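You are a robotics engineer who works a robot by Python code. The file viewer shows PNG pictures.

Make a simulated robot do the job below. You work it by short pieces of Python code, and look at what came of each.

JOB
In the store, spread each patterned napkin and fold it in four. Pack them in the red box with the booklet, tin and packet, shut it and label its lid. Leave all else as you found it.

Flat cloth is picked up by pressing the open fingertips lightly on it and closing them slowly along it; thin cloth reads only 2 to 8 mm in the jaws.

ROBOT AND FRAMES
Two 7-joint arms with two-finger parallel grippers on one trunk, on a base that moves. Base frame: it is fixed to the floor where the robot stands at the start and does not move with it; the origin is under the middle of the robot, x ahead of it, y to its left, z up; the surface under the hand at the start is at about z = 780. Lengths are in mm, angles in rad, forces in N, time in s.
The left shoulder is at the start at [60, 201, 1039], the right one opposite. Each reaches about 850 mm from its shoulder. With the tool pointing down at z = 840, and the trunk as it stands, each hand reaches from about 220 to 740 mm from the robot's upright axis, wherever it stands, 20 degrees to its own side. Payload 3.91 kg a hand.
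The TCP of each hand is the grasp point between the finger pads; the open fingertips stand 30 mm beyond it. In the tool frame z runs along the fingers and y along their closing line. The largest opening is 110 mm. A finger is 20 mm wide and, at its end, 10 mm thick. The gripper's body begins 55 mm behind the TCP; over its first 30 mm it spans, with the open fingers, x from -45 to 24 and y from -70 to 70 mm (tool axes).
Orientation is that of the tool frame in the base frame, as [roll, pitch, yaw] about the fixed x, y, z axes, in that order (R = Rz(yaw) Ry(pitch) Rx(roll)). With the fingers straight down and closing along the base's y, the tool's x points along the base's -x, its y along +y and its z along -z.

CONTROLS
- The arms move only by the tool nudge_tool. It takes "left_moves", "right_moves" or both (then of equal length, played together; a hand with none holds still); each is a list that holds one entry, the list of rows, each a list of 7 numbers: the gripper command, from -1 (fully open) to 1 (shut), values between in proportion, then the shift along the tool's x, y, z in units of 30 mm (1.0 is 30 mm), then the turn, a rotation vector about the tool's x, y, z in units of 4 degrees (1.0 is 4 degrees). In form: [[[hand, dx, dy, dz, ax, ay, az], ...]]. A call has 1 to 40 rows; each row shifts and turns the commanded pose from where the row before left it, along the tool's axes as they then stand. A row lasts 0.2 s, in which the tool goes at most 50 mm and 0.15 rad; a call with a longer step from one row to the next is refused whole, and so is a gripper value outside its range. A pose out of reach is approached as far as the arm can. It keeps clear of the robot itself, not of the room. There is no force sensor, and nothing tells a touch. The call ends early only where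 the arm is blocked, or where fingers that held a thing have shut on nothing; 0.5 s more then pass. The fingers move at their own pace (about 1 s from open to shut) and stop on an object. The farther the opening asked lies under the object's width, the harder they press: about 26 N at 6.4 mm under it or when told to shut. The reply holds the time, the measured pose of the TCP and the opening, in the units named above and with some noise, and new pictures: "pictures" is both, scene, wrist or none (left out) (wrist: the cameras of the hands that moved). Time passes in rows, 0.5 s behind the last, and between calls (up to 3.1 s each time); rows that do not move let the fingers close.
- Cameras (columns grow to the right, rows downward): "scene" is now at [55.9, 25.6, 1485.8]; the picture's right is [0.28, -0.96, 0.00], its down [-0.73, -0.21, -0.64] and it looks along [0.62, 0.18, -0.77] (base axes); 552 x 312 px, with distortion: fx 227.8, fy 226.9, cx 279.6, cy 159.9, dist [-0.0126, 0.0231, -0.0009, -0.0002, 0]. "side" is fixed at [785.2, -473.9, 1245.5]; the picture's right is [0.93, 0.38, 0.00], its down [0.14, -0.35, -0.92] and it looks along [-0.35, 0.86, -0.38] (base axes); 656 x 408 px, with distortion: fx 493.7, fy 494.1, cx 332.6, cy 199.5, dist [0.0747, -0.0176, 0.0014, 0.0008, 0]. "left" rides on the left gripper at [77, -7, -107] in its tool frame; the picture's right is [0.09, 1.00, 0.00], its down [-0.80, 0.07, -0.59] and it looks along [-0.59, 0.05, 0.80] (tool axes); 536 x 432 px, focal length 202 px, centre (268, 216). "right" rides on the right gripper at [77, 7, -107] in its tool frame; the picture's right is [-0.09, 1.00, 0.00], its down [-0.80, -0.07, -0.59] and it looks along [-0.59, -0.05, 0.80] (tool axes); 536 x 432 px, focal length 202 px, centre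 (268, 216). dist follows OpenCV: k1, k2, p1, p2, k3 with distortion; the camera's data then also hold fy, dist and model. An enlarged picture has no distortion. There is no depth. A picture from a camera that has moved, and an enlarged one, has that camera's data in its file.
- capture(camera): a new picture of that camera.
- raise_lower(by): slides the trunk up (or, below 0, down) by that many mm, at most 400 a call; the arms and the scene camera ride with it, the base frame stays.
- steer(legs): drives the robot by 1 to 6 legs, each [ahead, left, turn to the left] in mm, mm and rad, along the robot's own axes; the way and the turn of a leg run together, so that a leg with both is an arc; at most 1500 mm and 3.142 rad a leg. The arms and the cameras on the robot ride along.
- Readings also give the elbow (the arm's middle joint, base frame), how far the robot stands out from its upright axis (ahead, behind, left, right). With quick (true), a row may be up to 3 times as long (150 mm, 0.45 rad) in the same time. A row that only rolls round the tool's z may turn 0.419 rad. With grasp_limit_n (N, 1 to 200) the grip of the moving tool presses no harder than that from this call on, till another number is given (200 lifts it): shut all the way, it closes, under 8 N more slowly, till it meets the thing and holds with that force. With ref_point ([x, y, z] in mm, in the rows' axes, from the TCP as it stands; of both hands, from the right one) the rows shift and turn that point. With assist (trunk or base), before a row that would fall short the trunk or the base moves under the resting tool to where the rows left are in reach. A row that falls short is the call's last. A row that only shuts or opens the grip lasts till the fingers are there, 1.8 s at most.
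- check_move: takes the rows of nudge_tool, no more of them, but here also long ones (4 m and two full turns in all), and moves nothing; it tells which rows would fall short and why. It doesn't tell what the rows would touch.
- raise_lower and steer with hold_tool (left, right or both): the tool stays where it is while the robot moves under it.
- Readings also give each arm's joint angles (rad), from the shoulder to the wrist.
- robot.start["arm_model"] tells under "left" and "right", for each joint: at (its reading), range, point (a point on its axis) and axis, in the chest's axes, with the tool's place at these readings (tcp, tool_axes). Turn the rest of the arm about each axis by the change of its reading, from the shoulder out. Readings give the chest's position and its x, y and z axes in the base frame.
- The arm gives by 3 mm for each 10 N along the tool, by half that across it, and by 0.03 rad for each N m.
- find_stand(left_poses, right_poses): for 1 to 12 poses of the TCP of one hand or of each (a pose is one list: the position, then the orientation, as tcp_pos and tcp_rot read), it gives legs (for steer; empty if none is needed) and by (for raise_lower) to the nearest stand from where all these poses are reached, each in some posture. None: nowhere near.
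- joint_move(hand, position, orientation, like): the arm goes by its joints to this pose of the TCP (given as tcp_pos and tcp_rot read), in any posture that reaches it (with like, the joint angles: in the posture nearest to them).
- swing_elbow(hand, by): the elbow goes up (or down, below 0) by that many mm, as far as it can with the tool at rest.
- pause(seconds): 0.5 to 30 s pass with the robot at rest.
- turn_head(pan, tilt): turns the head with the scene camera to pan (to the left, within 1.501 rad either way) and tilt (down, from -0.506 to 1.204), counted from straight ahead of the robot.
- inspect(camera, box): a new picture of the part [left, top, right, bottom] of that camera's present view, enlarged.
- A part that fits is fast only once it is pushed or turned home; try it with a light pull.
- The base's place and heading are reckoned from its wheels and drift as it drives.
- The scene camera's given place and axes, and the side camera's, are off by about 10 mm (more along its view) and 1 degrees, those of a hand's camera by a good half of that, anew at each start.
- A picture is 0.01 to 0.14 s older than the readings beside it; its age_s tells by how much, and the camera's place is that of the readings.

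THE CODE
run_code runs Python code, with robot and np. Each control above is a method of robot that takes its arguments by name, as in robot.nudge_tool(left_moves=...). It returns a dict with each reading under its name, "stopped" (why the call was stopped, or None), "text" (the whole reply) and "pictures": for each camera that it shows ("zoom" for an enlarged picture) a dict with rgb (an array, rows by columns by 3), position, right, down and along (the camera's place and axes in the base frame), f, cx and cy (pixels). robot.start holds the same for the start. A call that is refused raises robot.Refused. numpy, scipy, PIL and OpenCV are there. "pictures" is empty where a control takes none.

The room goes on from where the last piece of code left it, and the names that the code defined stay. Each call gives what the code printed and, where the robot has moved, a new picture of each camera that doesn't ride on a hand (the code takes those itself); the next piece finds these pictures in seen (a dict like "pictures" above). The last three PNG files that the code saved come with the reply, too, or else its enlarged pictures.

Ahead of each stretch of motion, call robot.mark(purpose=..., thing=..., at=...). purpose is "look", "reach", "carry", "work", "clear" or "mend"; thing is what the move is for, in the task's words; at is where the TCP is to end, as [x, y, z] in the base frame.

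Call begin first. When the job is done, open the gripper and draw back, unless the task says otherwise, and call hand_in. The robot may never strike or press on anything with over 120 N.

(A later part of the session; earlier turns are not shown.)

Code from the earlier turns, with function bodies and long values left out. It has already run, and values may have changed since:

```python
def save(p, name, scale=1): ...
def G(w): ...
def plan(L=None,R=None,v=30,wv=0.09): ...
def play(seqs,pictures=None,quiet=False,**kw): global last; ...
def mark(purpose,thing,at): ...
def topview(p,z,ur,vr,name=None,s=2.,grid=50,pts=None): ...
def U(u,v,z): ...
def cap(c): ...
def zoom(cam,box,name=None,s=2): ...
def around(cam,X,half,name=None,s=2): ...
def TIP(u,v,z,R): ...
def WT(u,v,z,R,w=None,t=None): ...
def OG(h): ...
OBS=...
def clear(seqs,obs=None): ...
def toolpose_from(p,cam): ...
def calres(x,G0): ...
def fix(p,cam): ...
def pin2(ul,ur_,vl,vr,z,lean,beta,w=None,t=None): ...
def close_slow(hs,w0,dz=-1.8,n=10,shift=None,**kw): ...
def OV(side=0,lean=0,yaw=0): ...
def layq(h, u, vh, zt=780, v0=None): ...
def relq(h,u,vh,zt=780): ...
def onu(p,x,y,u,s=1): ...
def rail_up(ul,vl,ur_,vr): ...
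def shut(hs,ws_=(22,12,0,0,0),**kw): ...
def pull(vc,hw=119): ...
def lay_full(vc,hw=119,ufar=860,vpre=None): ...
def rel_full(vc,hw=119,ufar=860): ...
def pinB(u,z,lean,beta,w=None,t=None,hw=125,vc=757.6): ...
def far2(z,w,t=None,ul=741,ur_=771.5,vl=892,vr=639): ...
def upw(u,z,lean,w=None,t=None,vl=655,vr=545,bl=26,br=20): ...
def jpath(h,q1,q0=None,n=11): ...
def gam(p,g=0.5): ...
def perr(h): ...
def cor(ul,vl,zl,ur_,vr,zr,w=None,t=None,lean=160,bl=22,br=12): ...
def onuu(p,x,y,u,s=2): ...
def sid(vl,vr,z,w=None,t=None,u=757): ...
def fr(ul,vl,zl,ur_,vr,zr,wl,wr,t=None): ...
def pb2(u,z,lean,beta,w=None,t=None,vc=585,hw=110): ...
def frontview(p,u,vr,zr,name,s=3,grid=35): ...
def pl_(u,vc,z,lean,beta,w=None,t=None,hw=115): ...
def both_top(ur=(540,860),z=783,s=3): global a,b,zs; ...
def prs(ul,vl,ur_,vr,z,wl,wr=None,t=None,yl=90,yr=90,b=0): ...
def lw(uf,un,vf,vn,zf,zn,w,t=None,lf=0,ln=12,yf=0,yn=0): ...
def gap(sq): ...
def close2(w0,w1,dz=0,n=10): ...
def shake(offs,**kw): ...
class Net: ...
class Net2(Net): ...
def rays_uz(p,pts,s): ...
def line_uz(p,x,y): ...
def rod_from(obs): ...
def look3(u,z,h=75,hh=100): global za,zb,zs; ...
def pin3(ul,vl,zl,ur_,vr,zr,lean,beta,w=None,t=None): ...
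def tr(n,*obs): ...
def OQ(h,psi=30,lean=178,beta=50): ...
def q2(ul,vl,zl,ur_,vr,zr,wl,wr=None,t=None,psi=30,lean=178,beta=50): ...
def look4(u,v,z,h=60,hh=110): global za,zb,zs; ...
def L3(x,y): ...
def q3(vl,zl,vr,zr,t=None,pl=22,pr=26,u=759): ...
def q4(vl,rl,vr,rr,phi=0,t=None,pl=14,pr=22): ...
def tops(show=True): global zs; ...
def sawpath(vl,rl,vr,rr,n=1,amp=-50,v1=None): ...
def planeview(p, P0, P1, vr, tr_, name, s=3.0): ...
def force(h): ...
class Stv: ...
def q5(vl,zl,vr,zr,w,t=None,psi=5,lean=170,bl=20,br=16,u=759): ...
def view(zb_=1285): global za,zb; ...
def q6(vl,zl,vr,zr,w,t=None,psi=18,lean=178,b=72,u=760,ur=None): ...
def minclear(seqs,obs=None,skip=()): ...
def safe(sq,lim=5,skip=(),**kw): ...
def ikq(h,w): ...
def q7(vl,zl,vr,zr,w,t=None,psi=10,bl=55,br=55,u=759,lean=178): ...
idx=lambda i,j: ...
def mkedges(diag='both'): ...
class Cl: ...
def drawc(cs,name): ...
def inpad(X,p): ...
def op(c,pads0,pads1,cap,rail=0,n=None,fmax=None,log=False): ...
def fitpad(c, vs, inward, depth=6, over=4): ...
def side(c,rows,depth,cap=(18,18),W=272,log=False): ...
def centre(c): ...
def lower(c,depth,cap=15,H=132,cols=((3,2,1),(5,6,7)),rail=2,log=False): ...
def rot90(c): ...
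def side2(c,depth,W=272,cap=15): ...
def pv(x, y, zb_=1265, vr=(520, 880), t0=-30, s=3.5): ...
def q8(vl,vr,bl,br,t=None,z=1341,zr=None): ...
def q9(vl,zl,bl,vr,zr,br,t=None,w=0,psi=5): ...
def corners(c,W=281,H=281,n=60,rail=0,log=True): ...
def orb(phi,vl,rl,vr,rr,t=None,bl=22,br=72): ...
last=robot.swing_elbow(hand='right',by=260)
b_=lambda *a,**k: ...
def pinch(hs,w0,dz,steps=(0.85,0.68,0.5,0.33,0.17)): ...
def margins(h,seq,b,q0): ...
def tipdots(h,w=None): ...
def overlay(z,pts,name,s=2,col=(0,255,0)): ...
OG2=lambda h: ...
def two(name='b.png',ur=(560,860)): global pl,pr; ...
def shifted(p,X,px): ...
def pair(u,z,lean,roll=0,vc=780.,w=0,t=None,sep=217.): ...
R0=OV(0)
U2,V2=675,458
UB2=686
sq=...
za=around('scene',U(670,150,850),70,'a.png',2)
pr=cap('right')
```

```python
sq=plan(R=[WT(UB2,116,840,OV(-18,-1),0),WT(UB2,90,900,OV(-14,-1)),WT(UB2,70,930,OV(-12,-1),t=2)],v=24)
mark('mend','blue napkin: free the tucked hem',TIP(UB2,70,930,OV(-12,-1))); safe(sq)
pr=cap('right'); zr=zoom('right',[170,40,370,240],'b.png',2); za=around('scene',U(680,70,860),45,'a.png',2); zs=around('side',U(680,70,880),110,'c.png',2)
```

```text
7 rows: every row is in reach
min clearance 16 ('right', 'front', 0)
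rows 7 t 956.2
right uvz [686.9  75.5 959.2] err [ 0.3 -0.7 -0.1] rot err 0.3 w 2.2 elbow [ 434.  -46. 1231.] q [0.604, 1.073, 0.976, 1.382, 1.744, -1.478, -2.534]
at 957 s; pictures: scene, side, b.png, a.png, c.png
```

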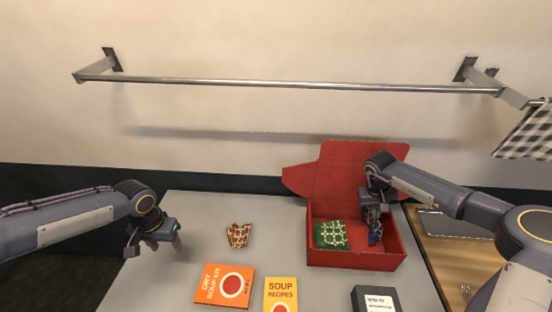

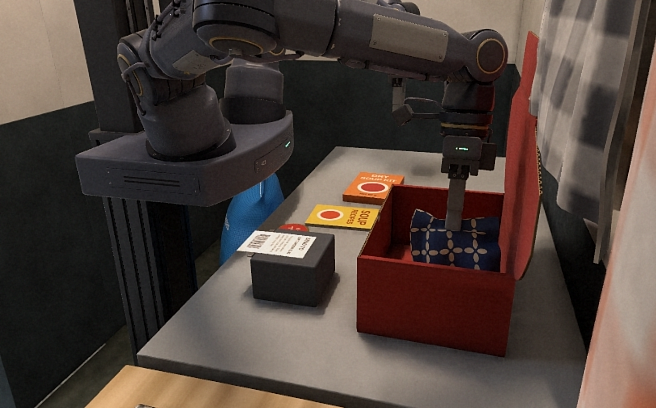

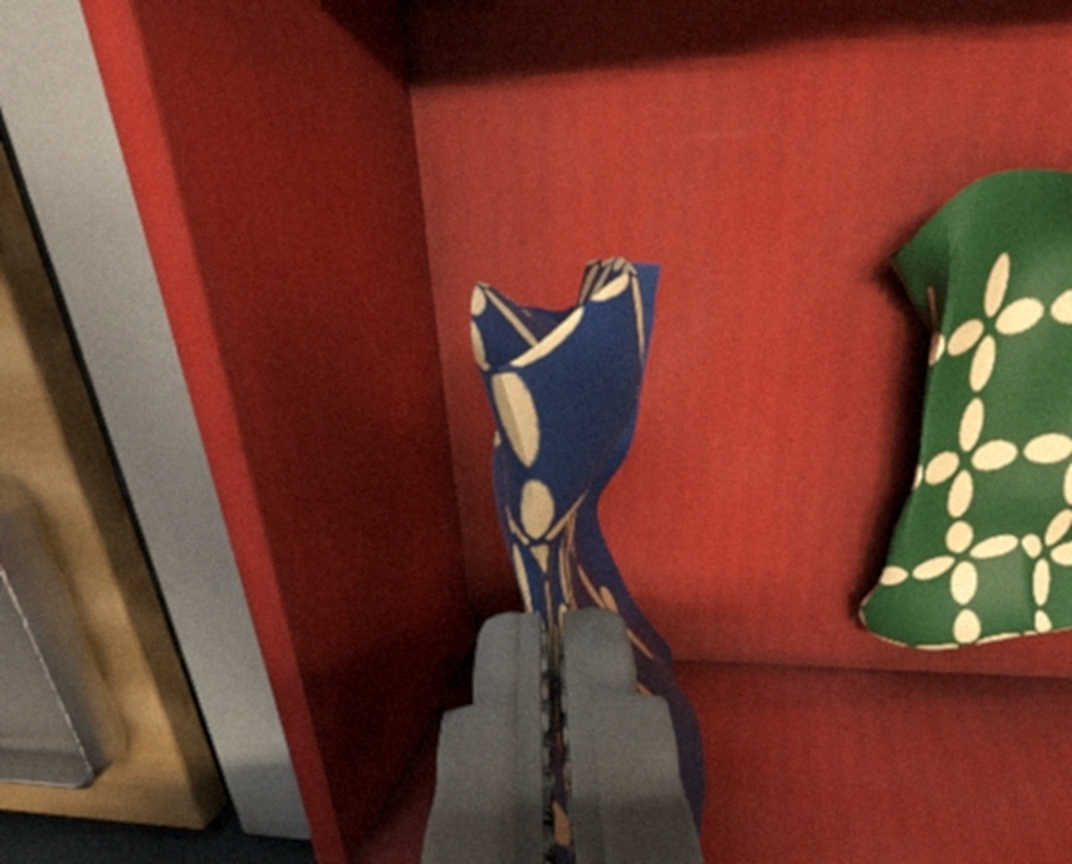

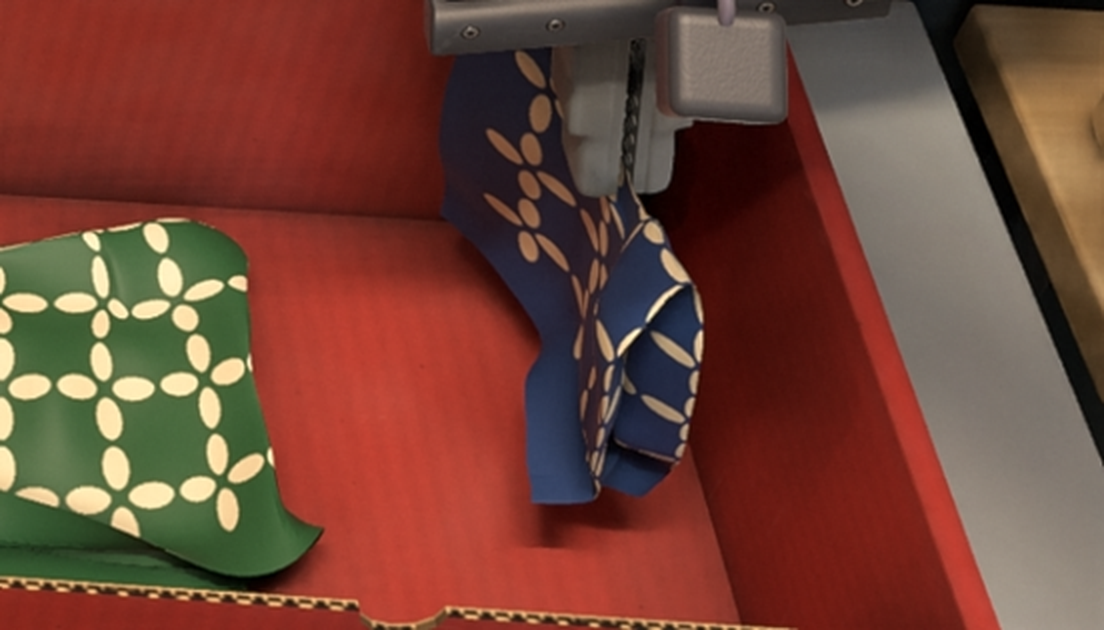

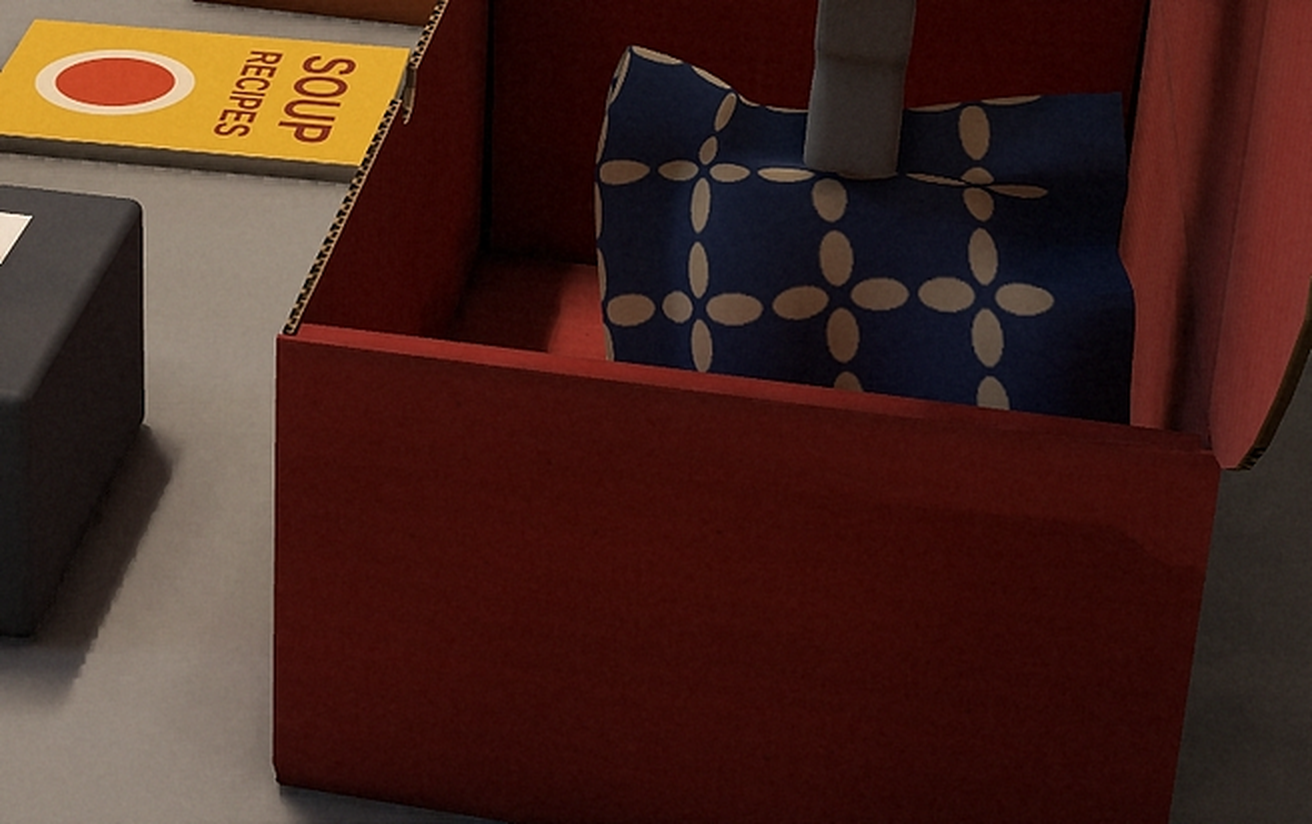

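```python
sq=plan(R=[WT(UB2,140,945,OV(8,-1),0),WT(UB2,228,925,OV(30,-1),t=2)],v=26,wv=0.11)
clear(sq); mark('mend','blue napkin: lay it on the green one',TIP(UB2,228,925,OV(30,-1))); safe(sq)
pr=cap('right'); zr=zoom('right',[170,40,370,240],'b.png',2); za=around('scene',U(680,230,860),45,'a.png',2); zs=around('side',U(670,230,870),80,'c.png',2)
```

```text
right clearance {'lid': (26, 6)}
7 rows: every row is in reach
min clearance 26 ('right', 'lid', 5)
rows 7 t 958.8
right uvz [686.9 212.4 951. ] err [ 0.3 -0.6  0. ] rot err 0.2 w 2.2 elbow [ 432.  -68. 1150.] q [0.728, 1.295, 1.239, 1.384, 2.082, -1.237, -2.634]
at 960 s; pictures: scene, side, b.png, a.png, c.png
```

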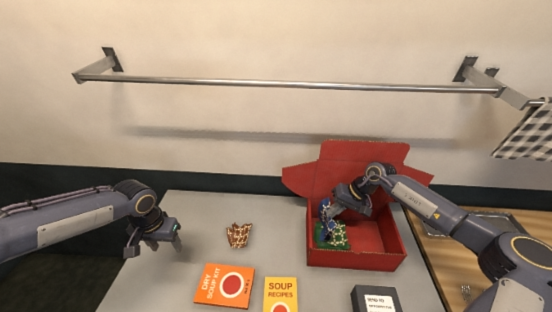

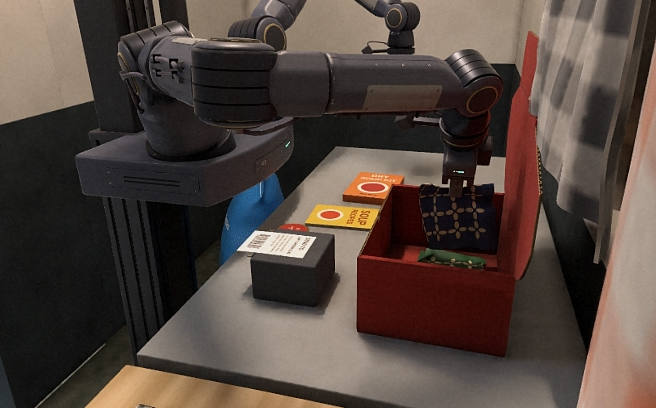

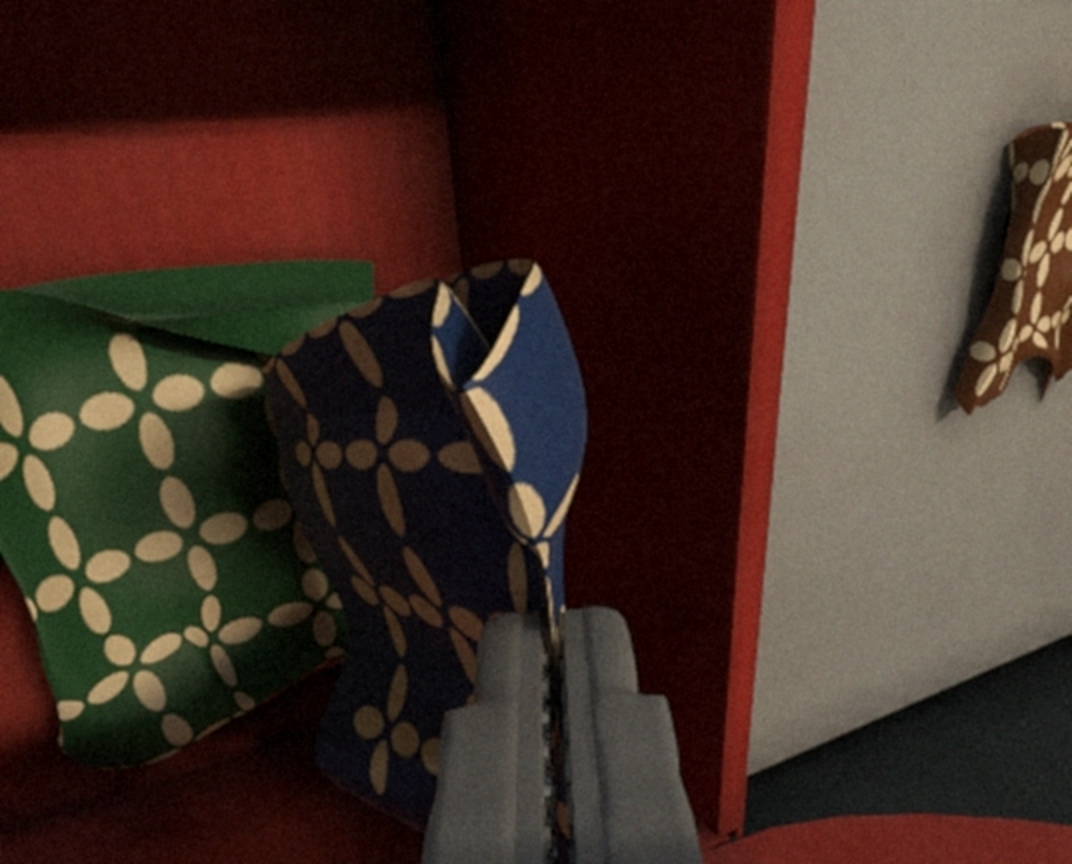

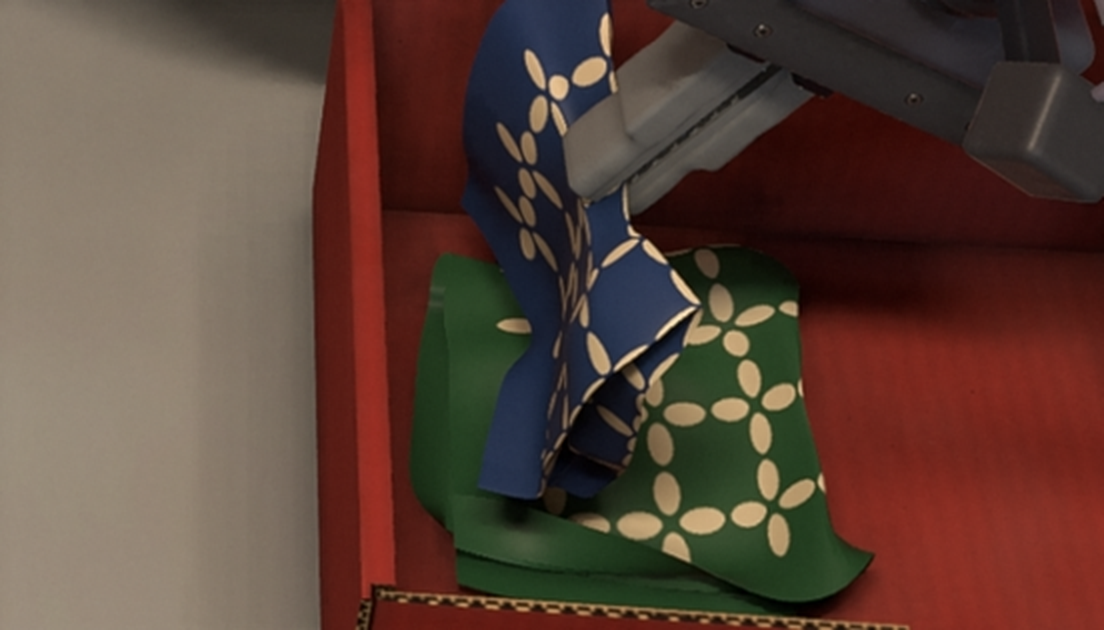

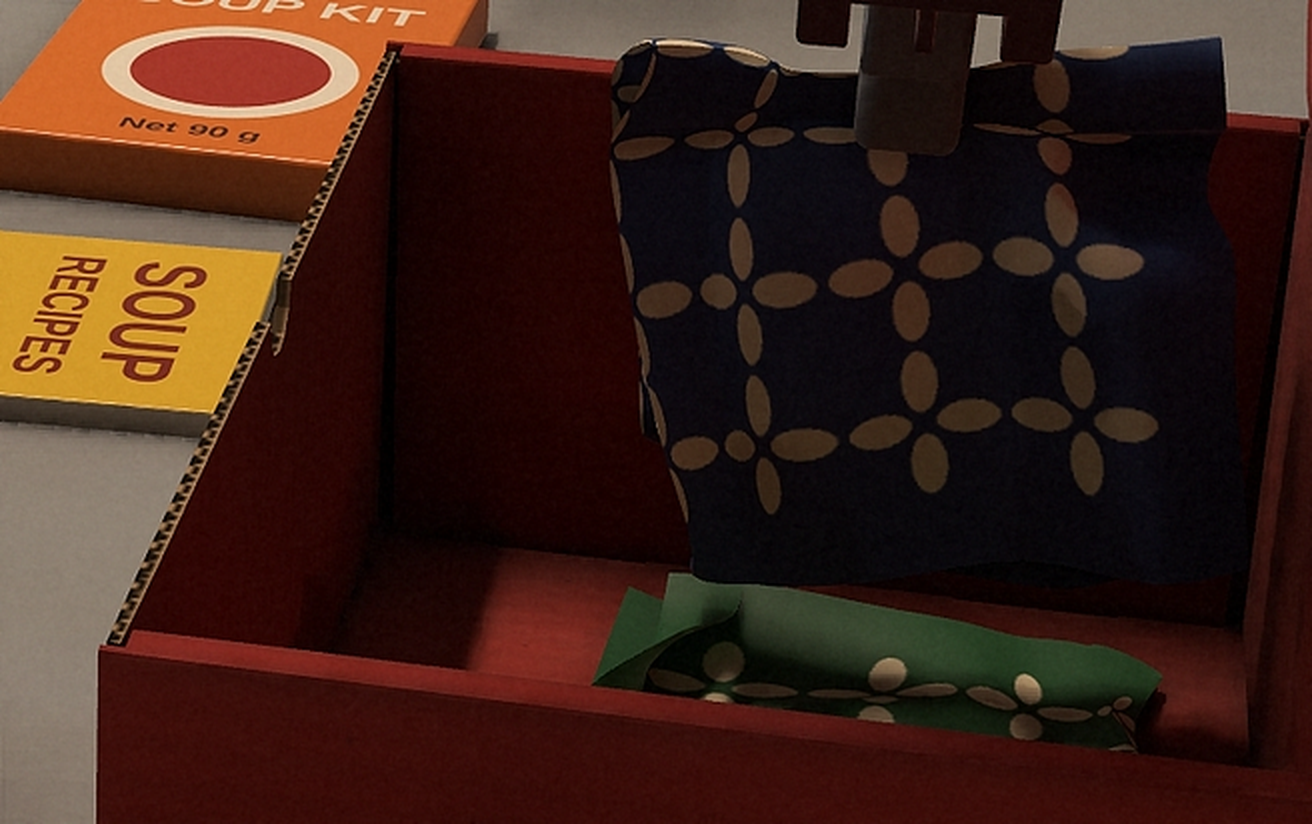

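```python
UB3=684
sq=plan(R=[WT(UB3,245,908,OV(32,-1),0),WT(UB3,238,894,OV(32,-1)),WT(UB3,212,880,OV(31,-1)),WT(UB3,184,858,OV(28,-1)),WT(UB3,162,832,OV(24,-1)),WT(UB3,150,815,OV(22,-1)),WT(UB3,147,808,OV(21,-1),t=1.5)],v=16)
clear(sq); mark('work','blue napkin: lay it on the green one',TIP(UB3,147,808,OV(21,-1))); safe(sq)
pr=cap('right'); save(pr,'b.png',2); za=around('scene',U(680,200,820),50,'a.png',2); zs=around('side',U(670,230,850),80,'c.png',2)
```

```text
right clearance {'lid': (27, 0), 'wingR': (41, 9), 'front': (12, 11), 'wr': (20, 11), 'back': (32, 11)}
12 rows: every row is in reach
min clearance 12 ('right', 'front', 11)
rows 12 t 962.6
right uvz [684.7 135.2 835.2] err [ 0.2 -1.1 -0.8] rot err 0.2 w 2.2 elbow [ 420.  -78. 1109.] q [0.806, 1.401, 1.08, 1.293, 1.92, -1.173, -2.784]
at 963 s; pictures: scene, side, b.png, a.png, c.png
```

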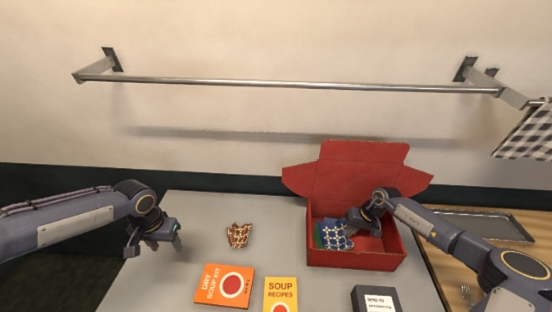

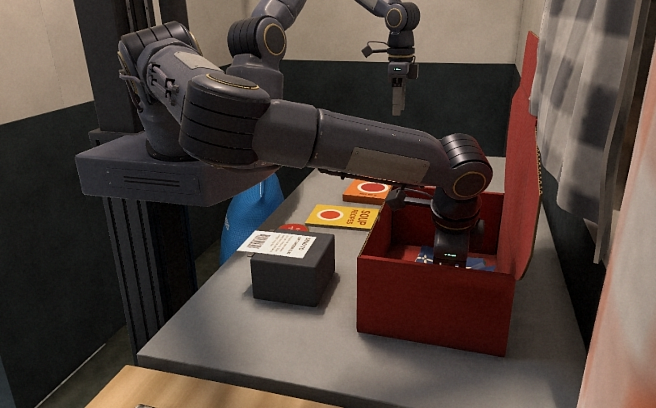

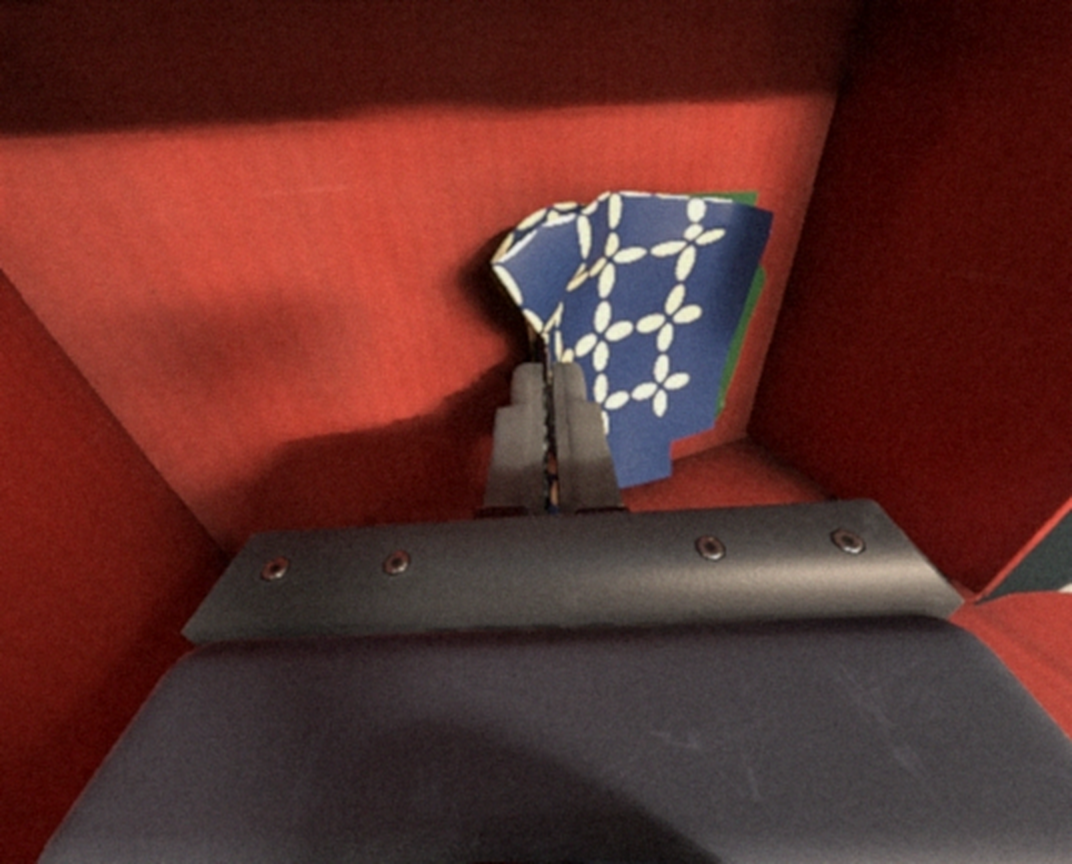

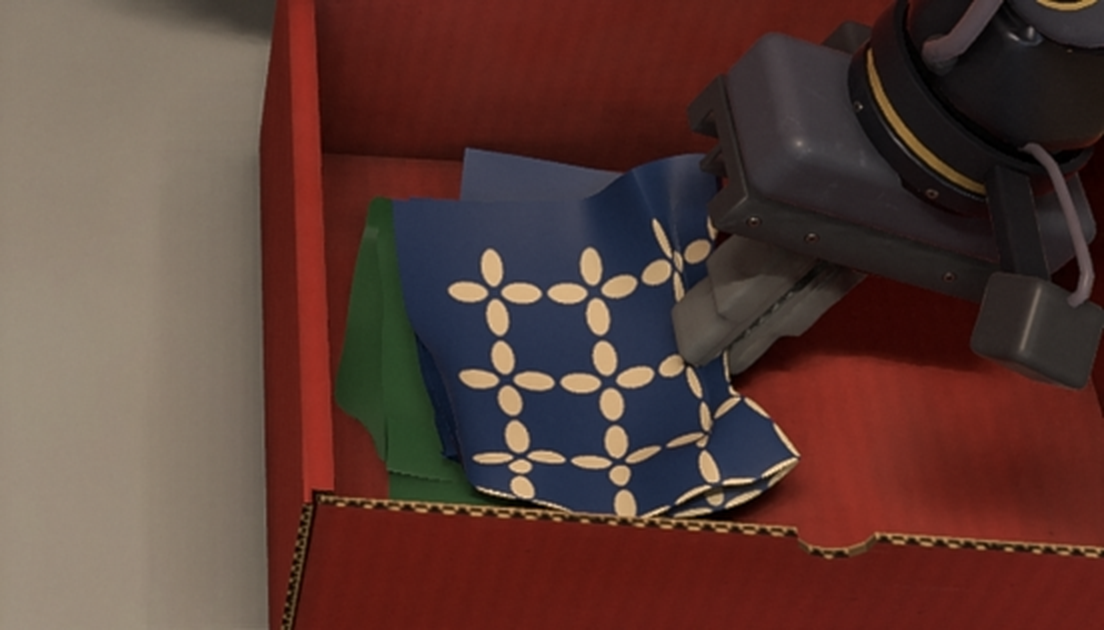

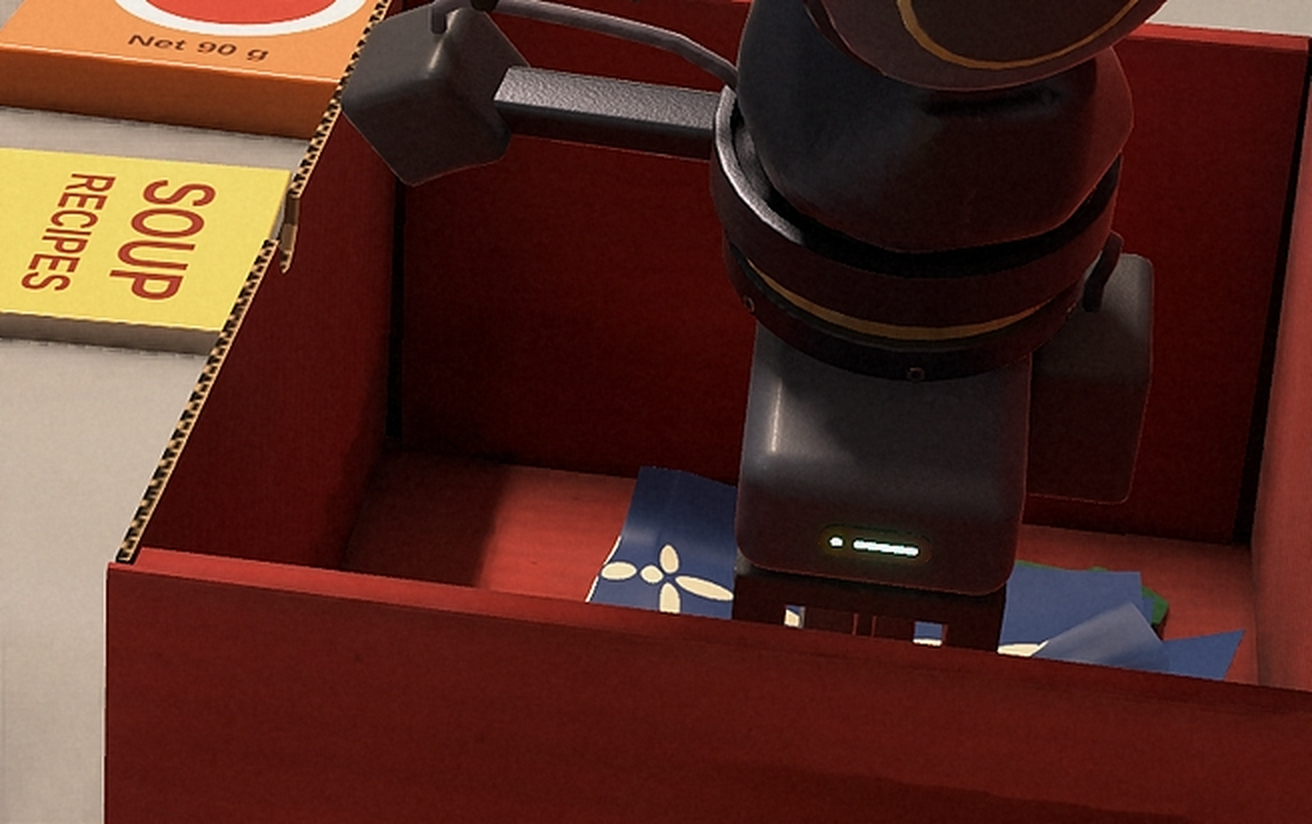

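```python
OBS.pop('blue')
sq=plan(R=[WT(UB3,141,812,OV(17,-1),30,t=3),WT(UB3,126,820,OV(10,-1),40,t=2),WT(UB3,122,872,OV(5,-1),42),WT(681,175,950,OV(2),44),WT(678,320,962,OV(0),44),WT(672,480,915,OV(0),44),WT(670,526,845,OV(0),44,t=2)],v=36)
clear(sq); mark('clear','blue napkin',TIP(670,526,845,OV(0))); safe(sq)
za=around('scene',U(680,200,820),50,'a.png',2); pr=cap('right'); topview(pr,792,(590,760),(460,660),'b.png',5,grid=20); zs=around('side',U(670,230,850),80,'c.png',2)
```

```text
right clearance {'lid': (28, 5), 'wingL': (37, 12), 'wingR': (42, 0), 'front': (12, 0), 'wr': (21, 0), 'back': (32, 1)}
21 rows: every row is in reach
min clearance 12 ('right', 'front', 0)
rows 21 t 967.3
right uvz [670.4 525.8 874.6] err [ 0.4 -0.2 -0.4] rot err 0.2 w 42.3 elbow [ 517.  259. 1143.] q [-0.267, 1.649, 0.937, 0.805, 1.789, -1.37, -2.089]
at 967 s; pictures: scene, side, a.png, b.png, c.png
```

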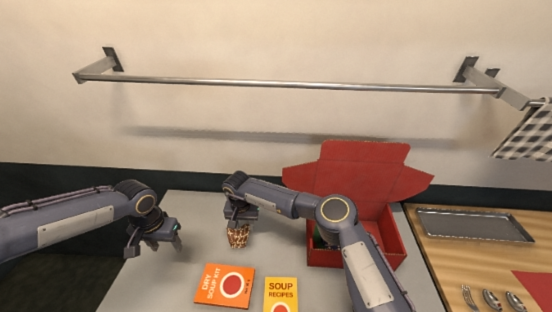

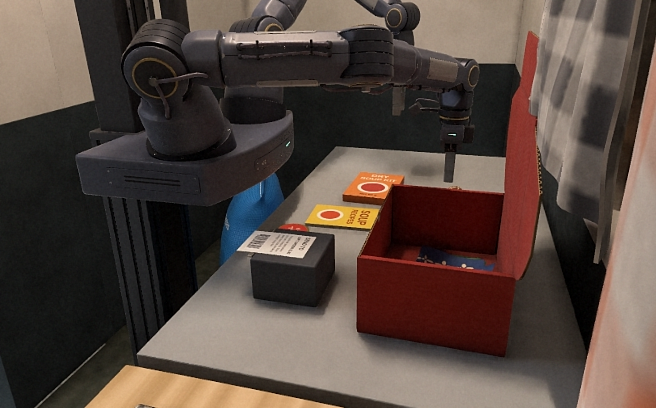

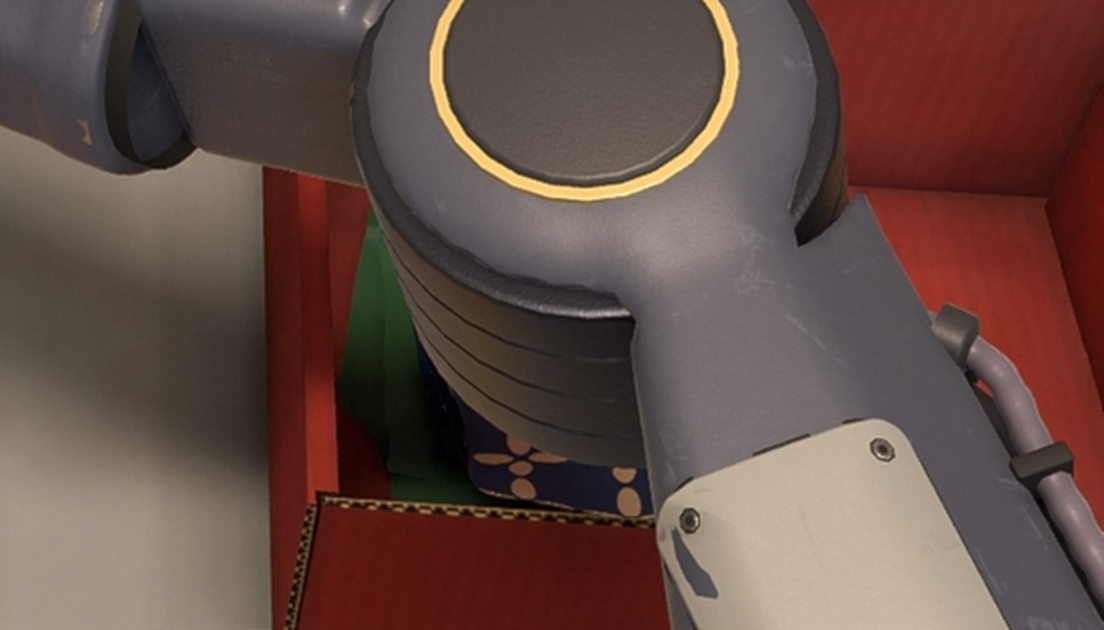

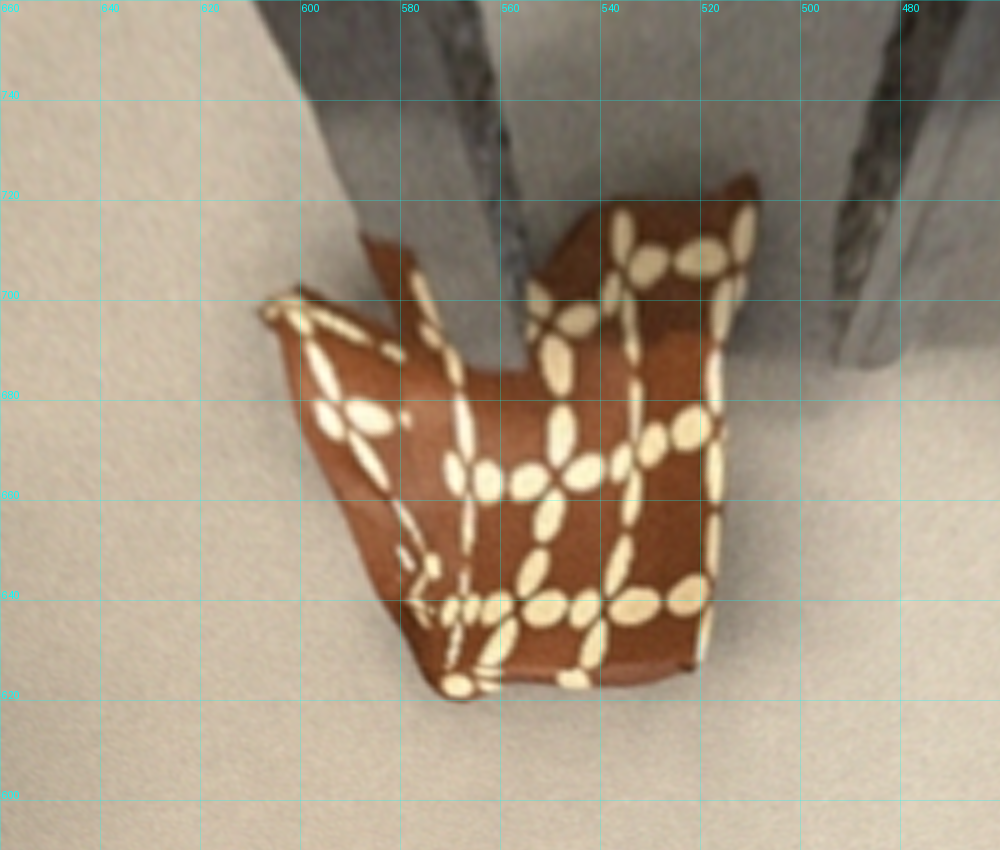

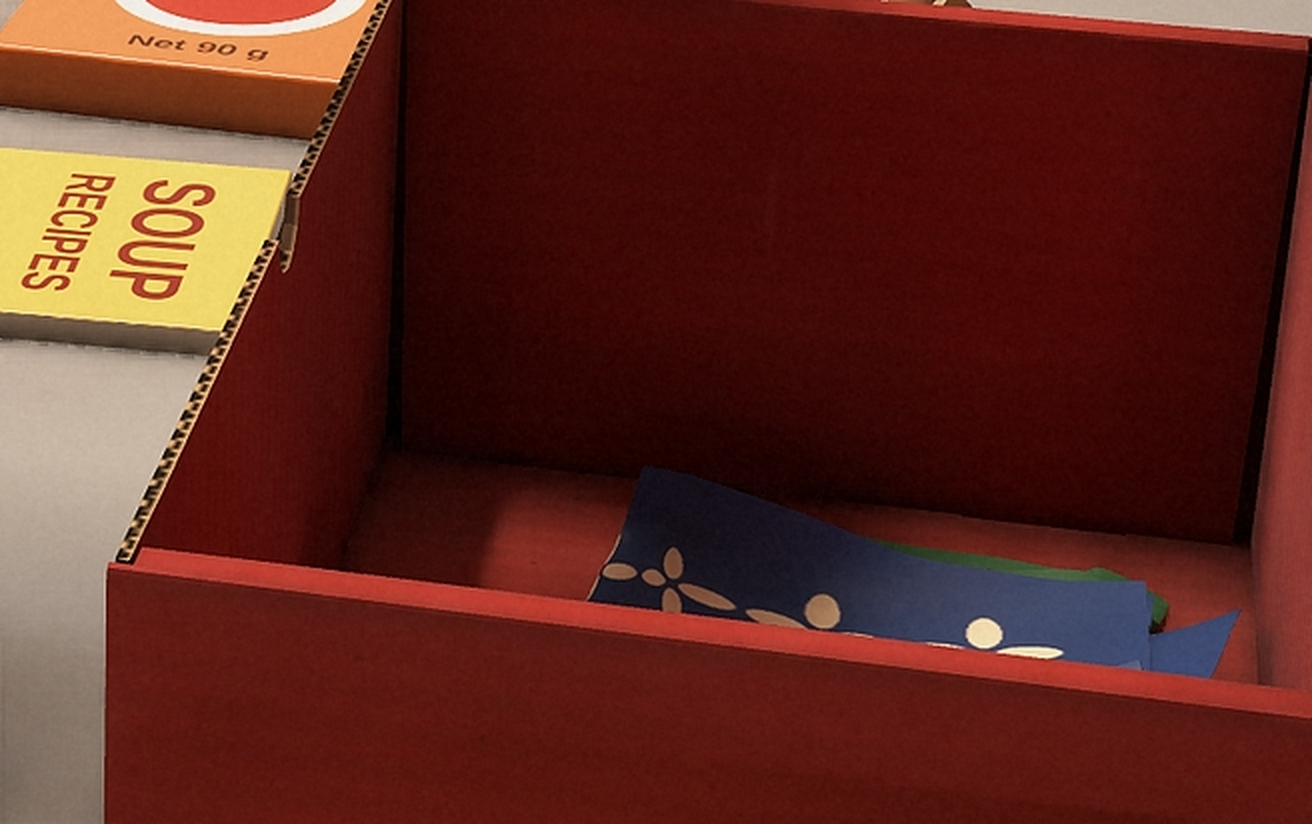

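```python
U2,V2=668,528
sq=plan(R=[WT(U2,V2,812,R0,40),WT(U2,V2,791,R0,38,t=1.5),WT(U2,V2,783,R0,38,t=1.5)],v=22)
sq['right']+=[(TIP(U2,V2,z,R0),R0,G(w)) for z,w in ((782.7,32),(783.2,26),(782.8,20),(783.4,13),(784,0),(784.6,0),(785.6,0))]
mark('reach','brown napkin',TIP(U2,V2,783,R0)); safe(sq)
if last['right_grip_width']>1:
    mark('carry','brown napkin: into the red box',TIP(684,230,920,OV(30,-1)))
    sq=plan(R=[WT(U2,V2+4,825,R0,0),WT(U2+3,V2-15,890,OV(3),0),WT(U2+6,V2-70,965,OV(8),0,t=2)],v=26); safe(sq)
za=around('scene',U(674,458,930),40,'a.png',2); zs=around('side',U(660,458,915),60,'c.png',2); zr=zoom('right',[148,40,388,240],'b.png',2)
```

```text
12 rows: every row is in reach
min clearance 63 ('right', 'brown', 5)
rows 12 t 981.3
right uvz [668.  527.8 815.1] err [ 0.  -0.2 -0.5] rot err 0.1 w 2.5 elbow [ 512.  270. 1109.] q [-0.265, 1.758, 0.906, 0.738, 1.756, -1.29, -2.11]
8 rows: every row is in reach
min clearance 46 ('right', 'wingL', 7)
rows 8 t 983.3
right uvz [674.4 453.4 994.1] err [ 0.4 -0.4 -0.6] rot err 0.2 w 2.5 elbow [ 520.  150. 1210.] q [-0.03, 1.353, 1.072, 1.141, 1.894, -1.408, -2.082]
at 984 s; pictures: scene, side, a.png, c.png, b.png
```

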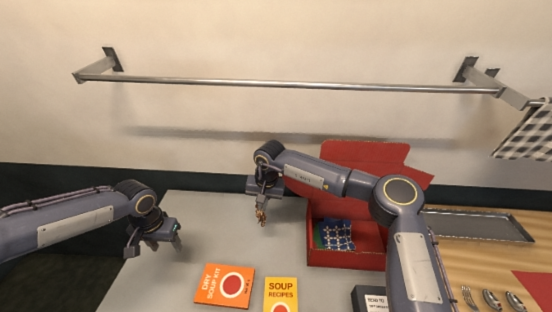

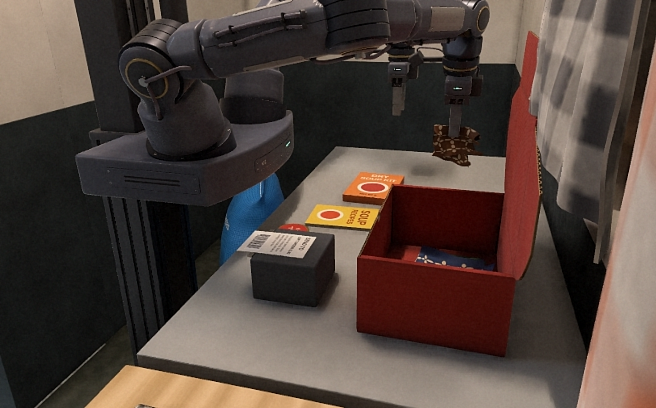

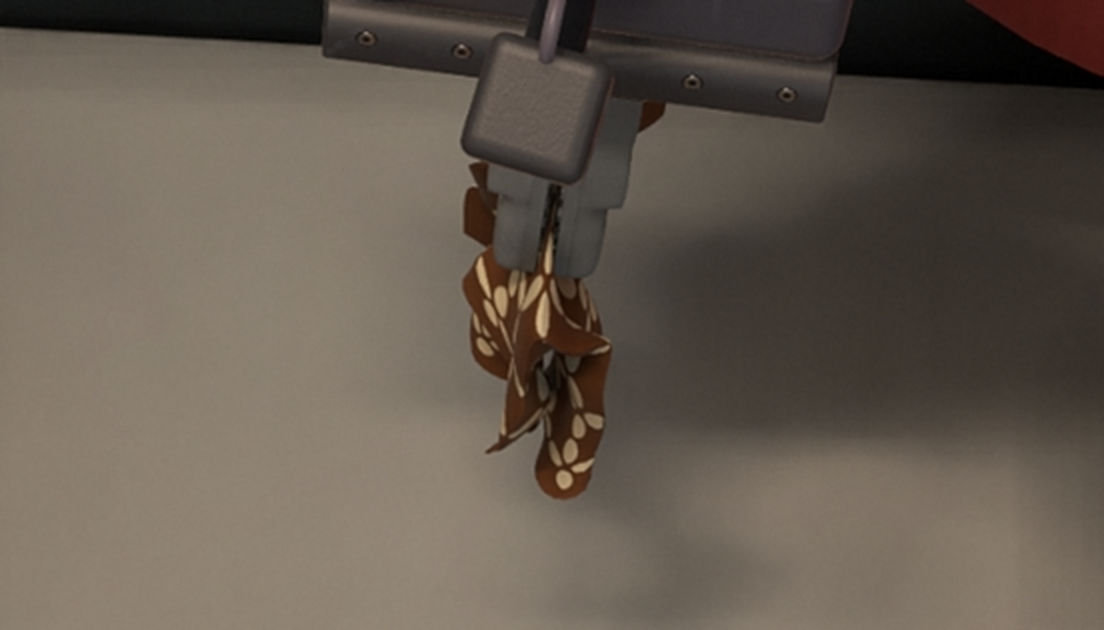

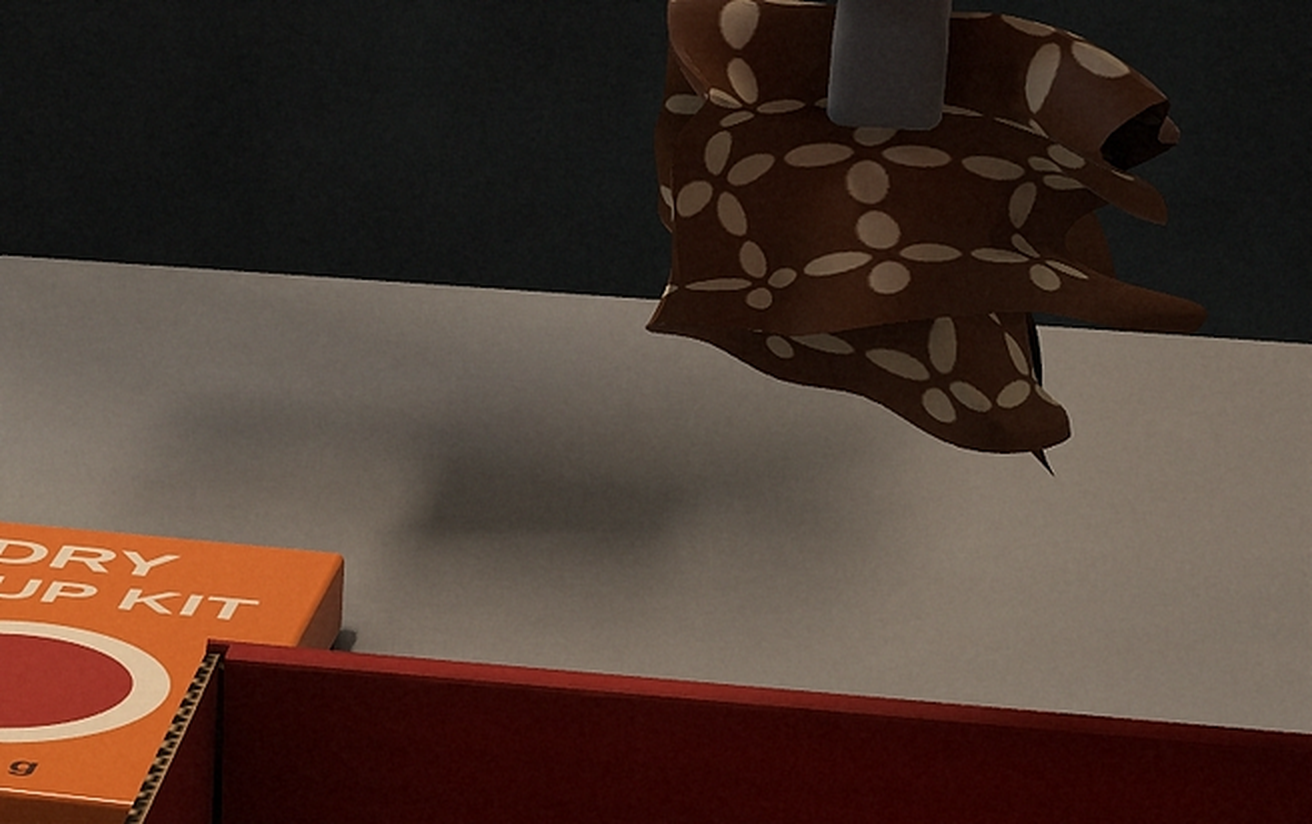

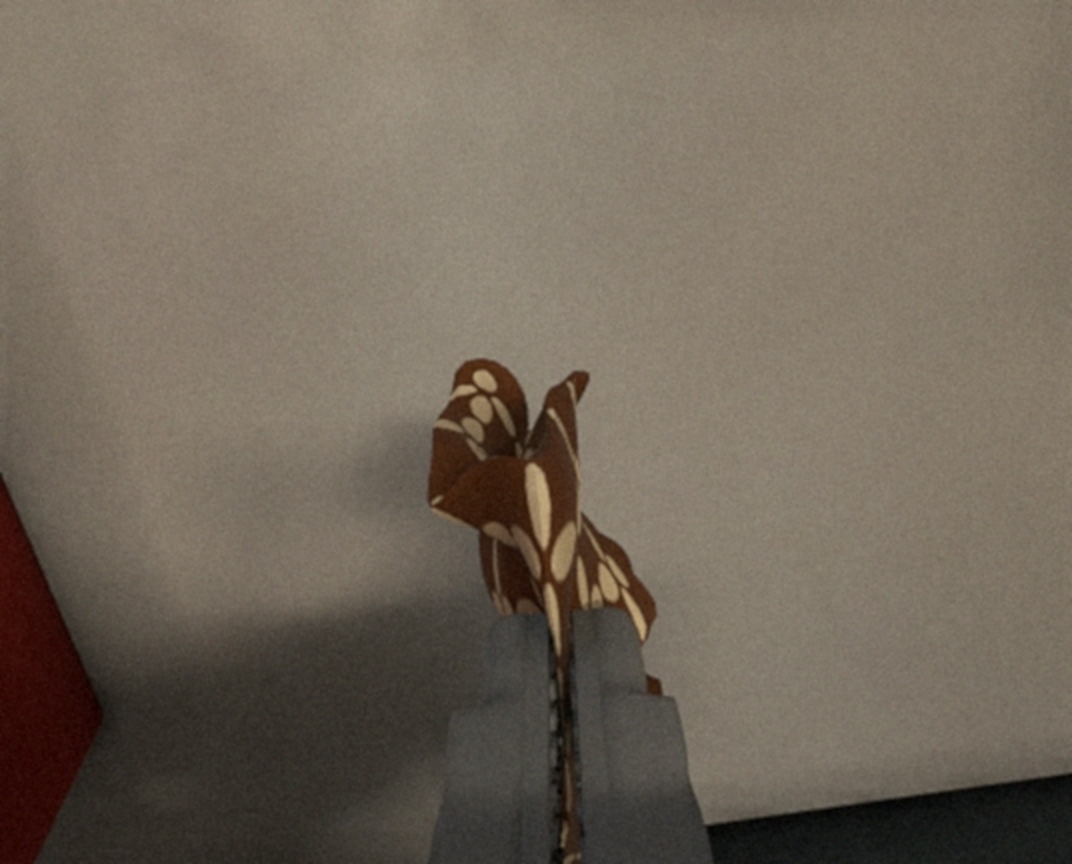

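```python
OBS.pop('brown'); UB3=682
sq=plan(R=[WT(678,350,992,OV(14,-0.5),0),WT(UB3,262,985,OV(22,-1)),WT(UB3,240,925,OV(29,-1),t=2.5),WT(UB3,243,882,OV(33,-1),t=2),WT(UB3,220,860,OV(34,-1),t=1.8),WT(UB3,194,839,OV(31,-1),t=1.9),WT(UB3,180,825,OV(28,-1),t=1.3),WT(UB3,176,819,OV(27,-1),t=1.5)],v=30)
clear(sq); mark('carry','brown napkin: into the red box',TIP(UB3,176,819,OV(27,-1))); safe(sq)
pr=cap('right'); save(pr,'b.png',2); za=around('scene',U(680,200,820),50,'a.png',2)
```

```text
right clearance {'lid': (30, 17), 'wingL': (37, 4), 'front': (11, 17), 'wr': (38, 17), 'back': (34, 17)}
18 rows: every row is in reach
min clearance 11 ('right', 'front', 17)
rows 18 t 988.1
right uvz [683.2 161.3 845.1] err [ 0.6 -1.1 -0.6] rot err 0.4 w 2.5 elbow [ 417.  -79. 1090.] q [0.827, 1.457, 1.168, 1.306, 1.932, -1.192, -2.787]
at 988 s; pictures: scene, side, b.png, a.png
```

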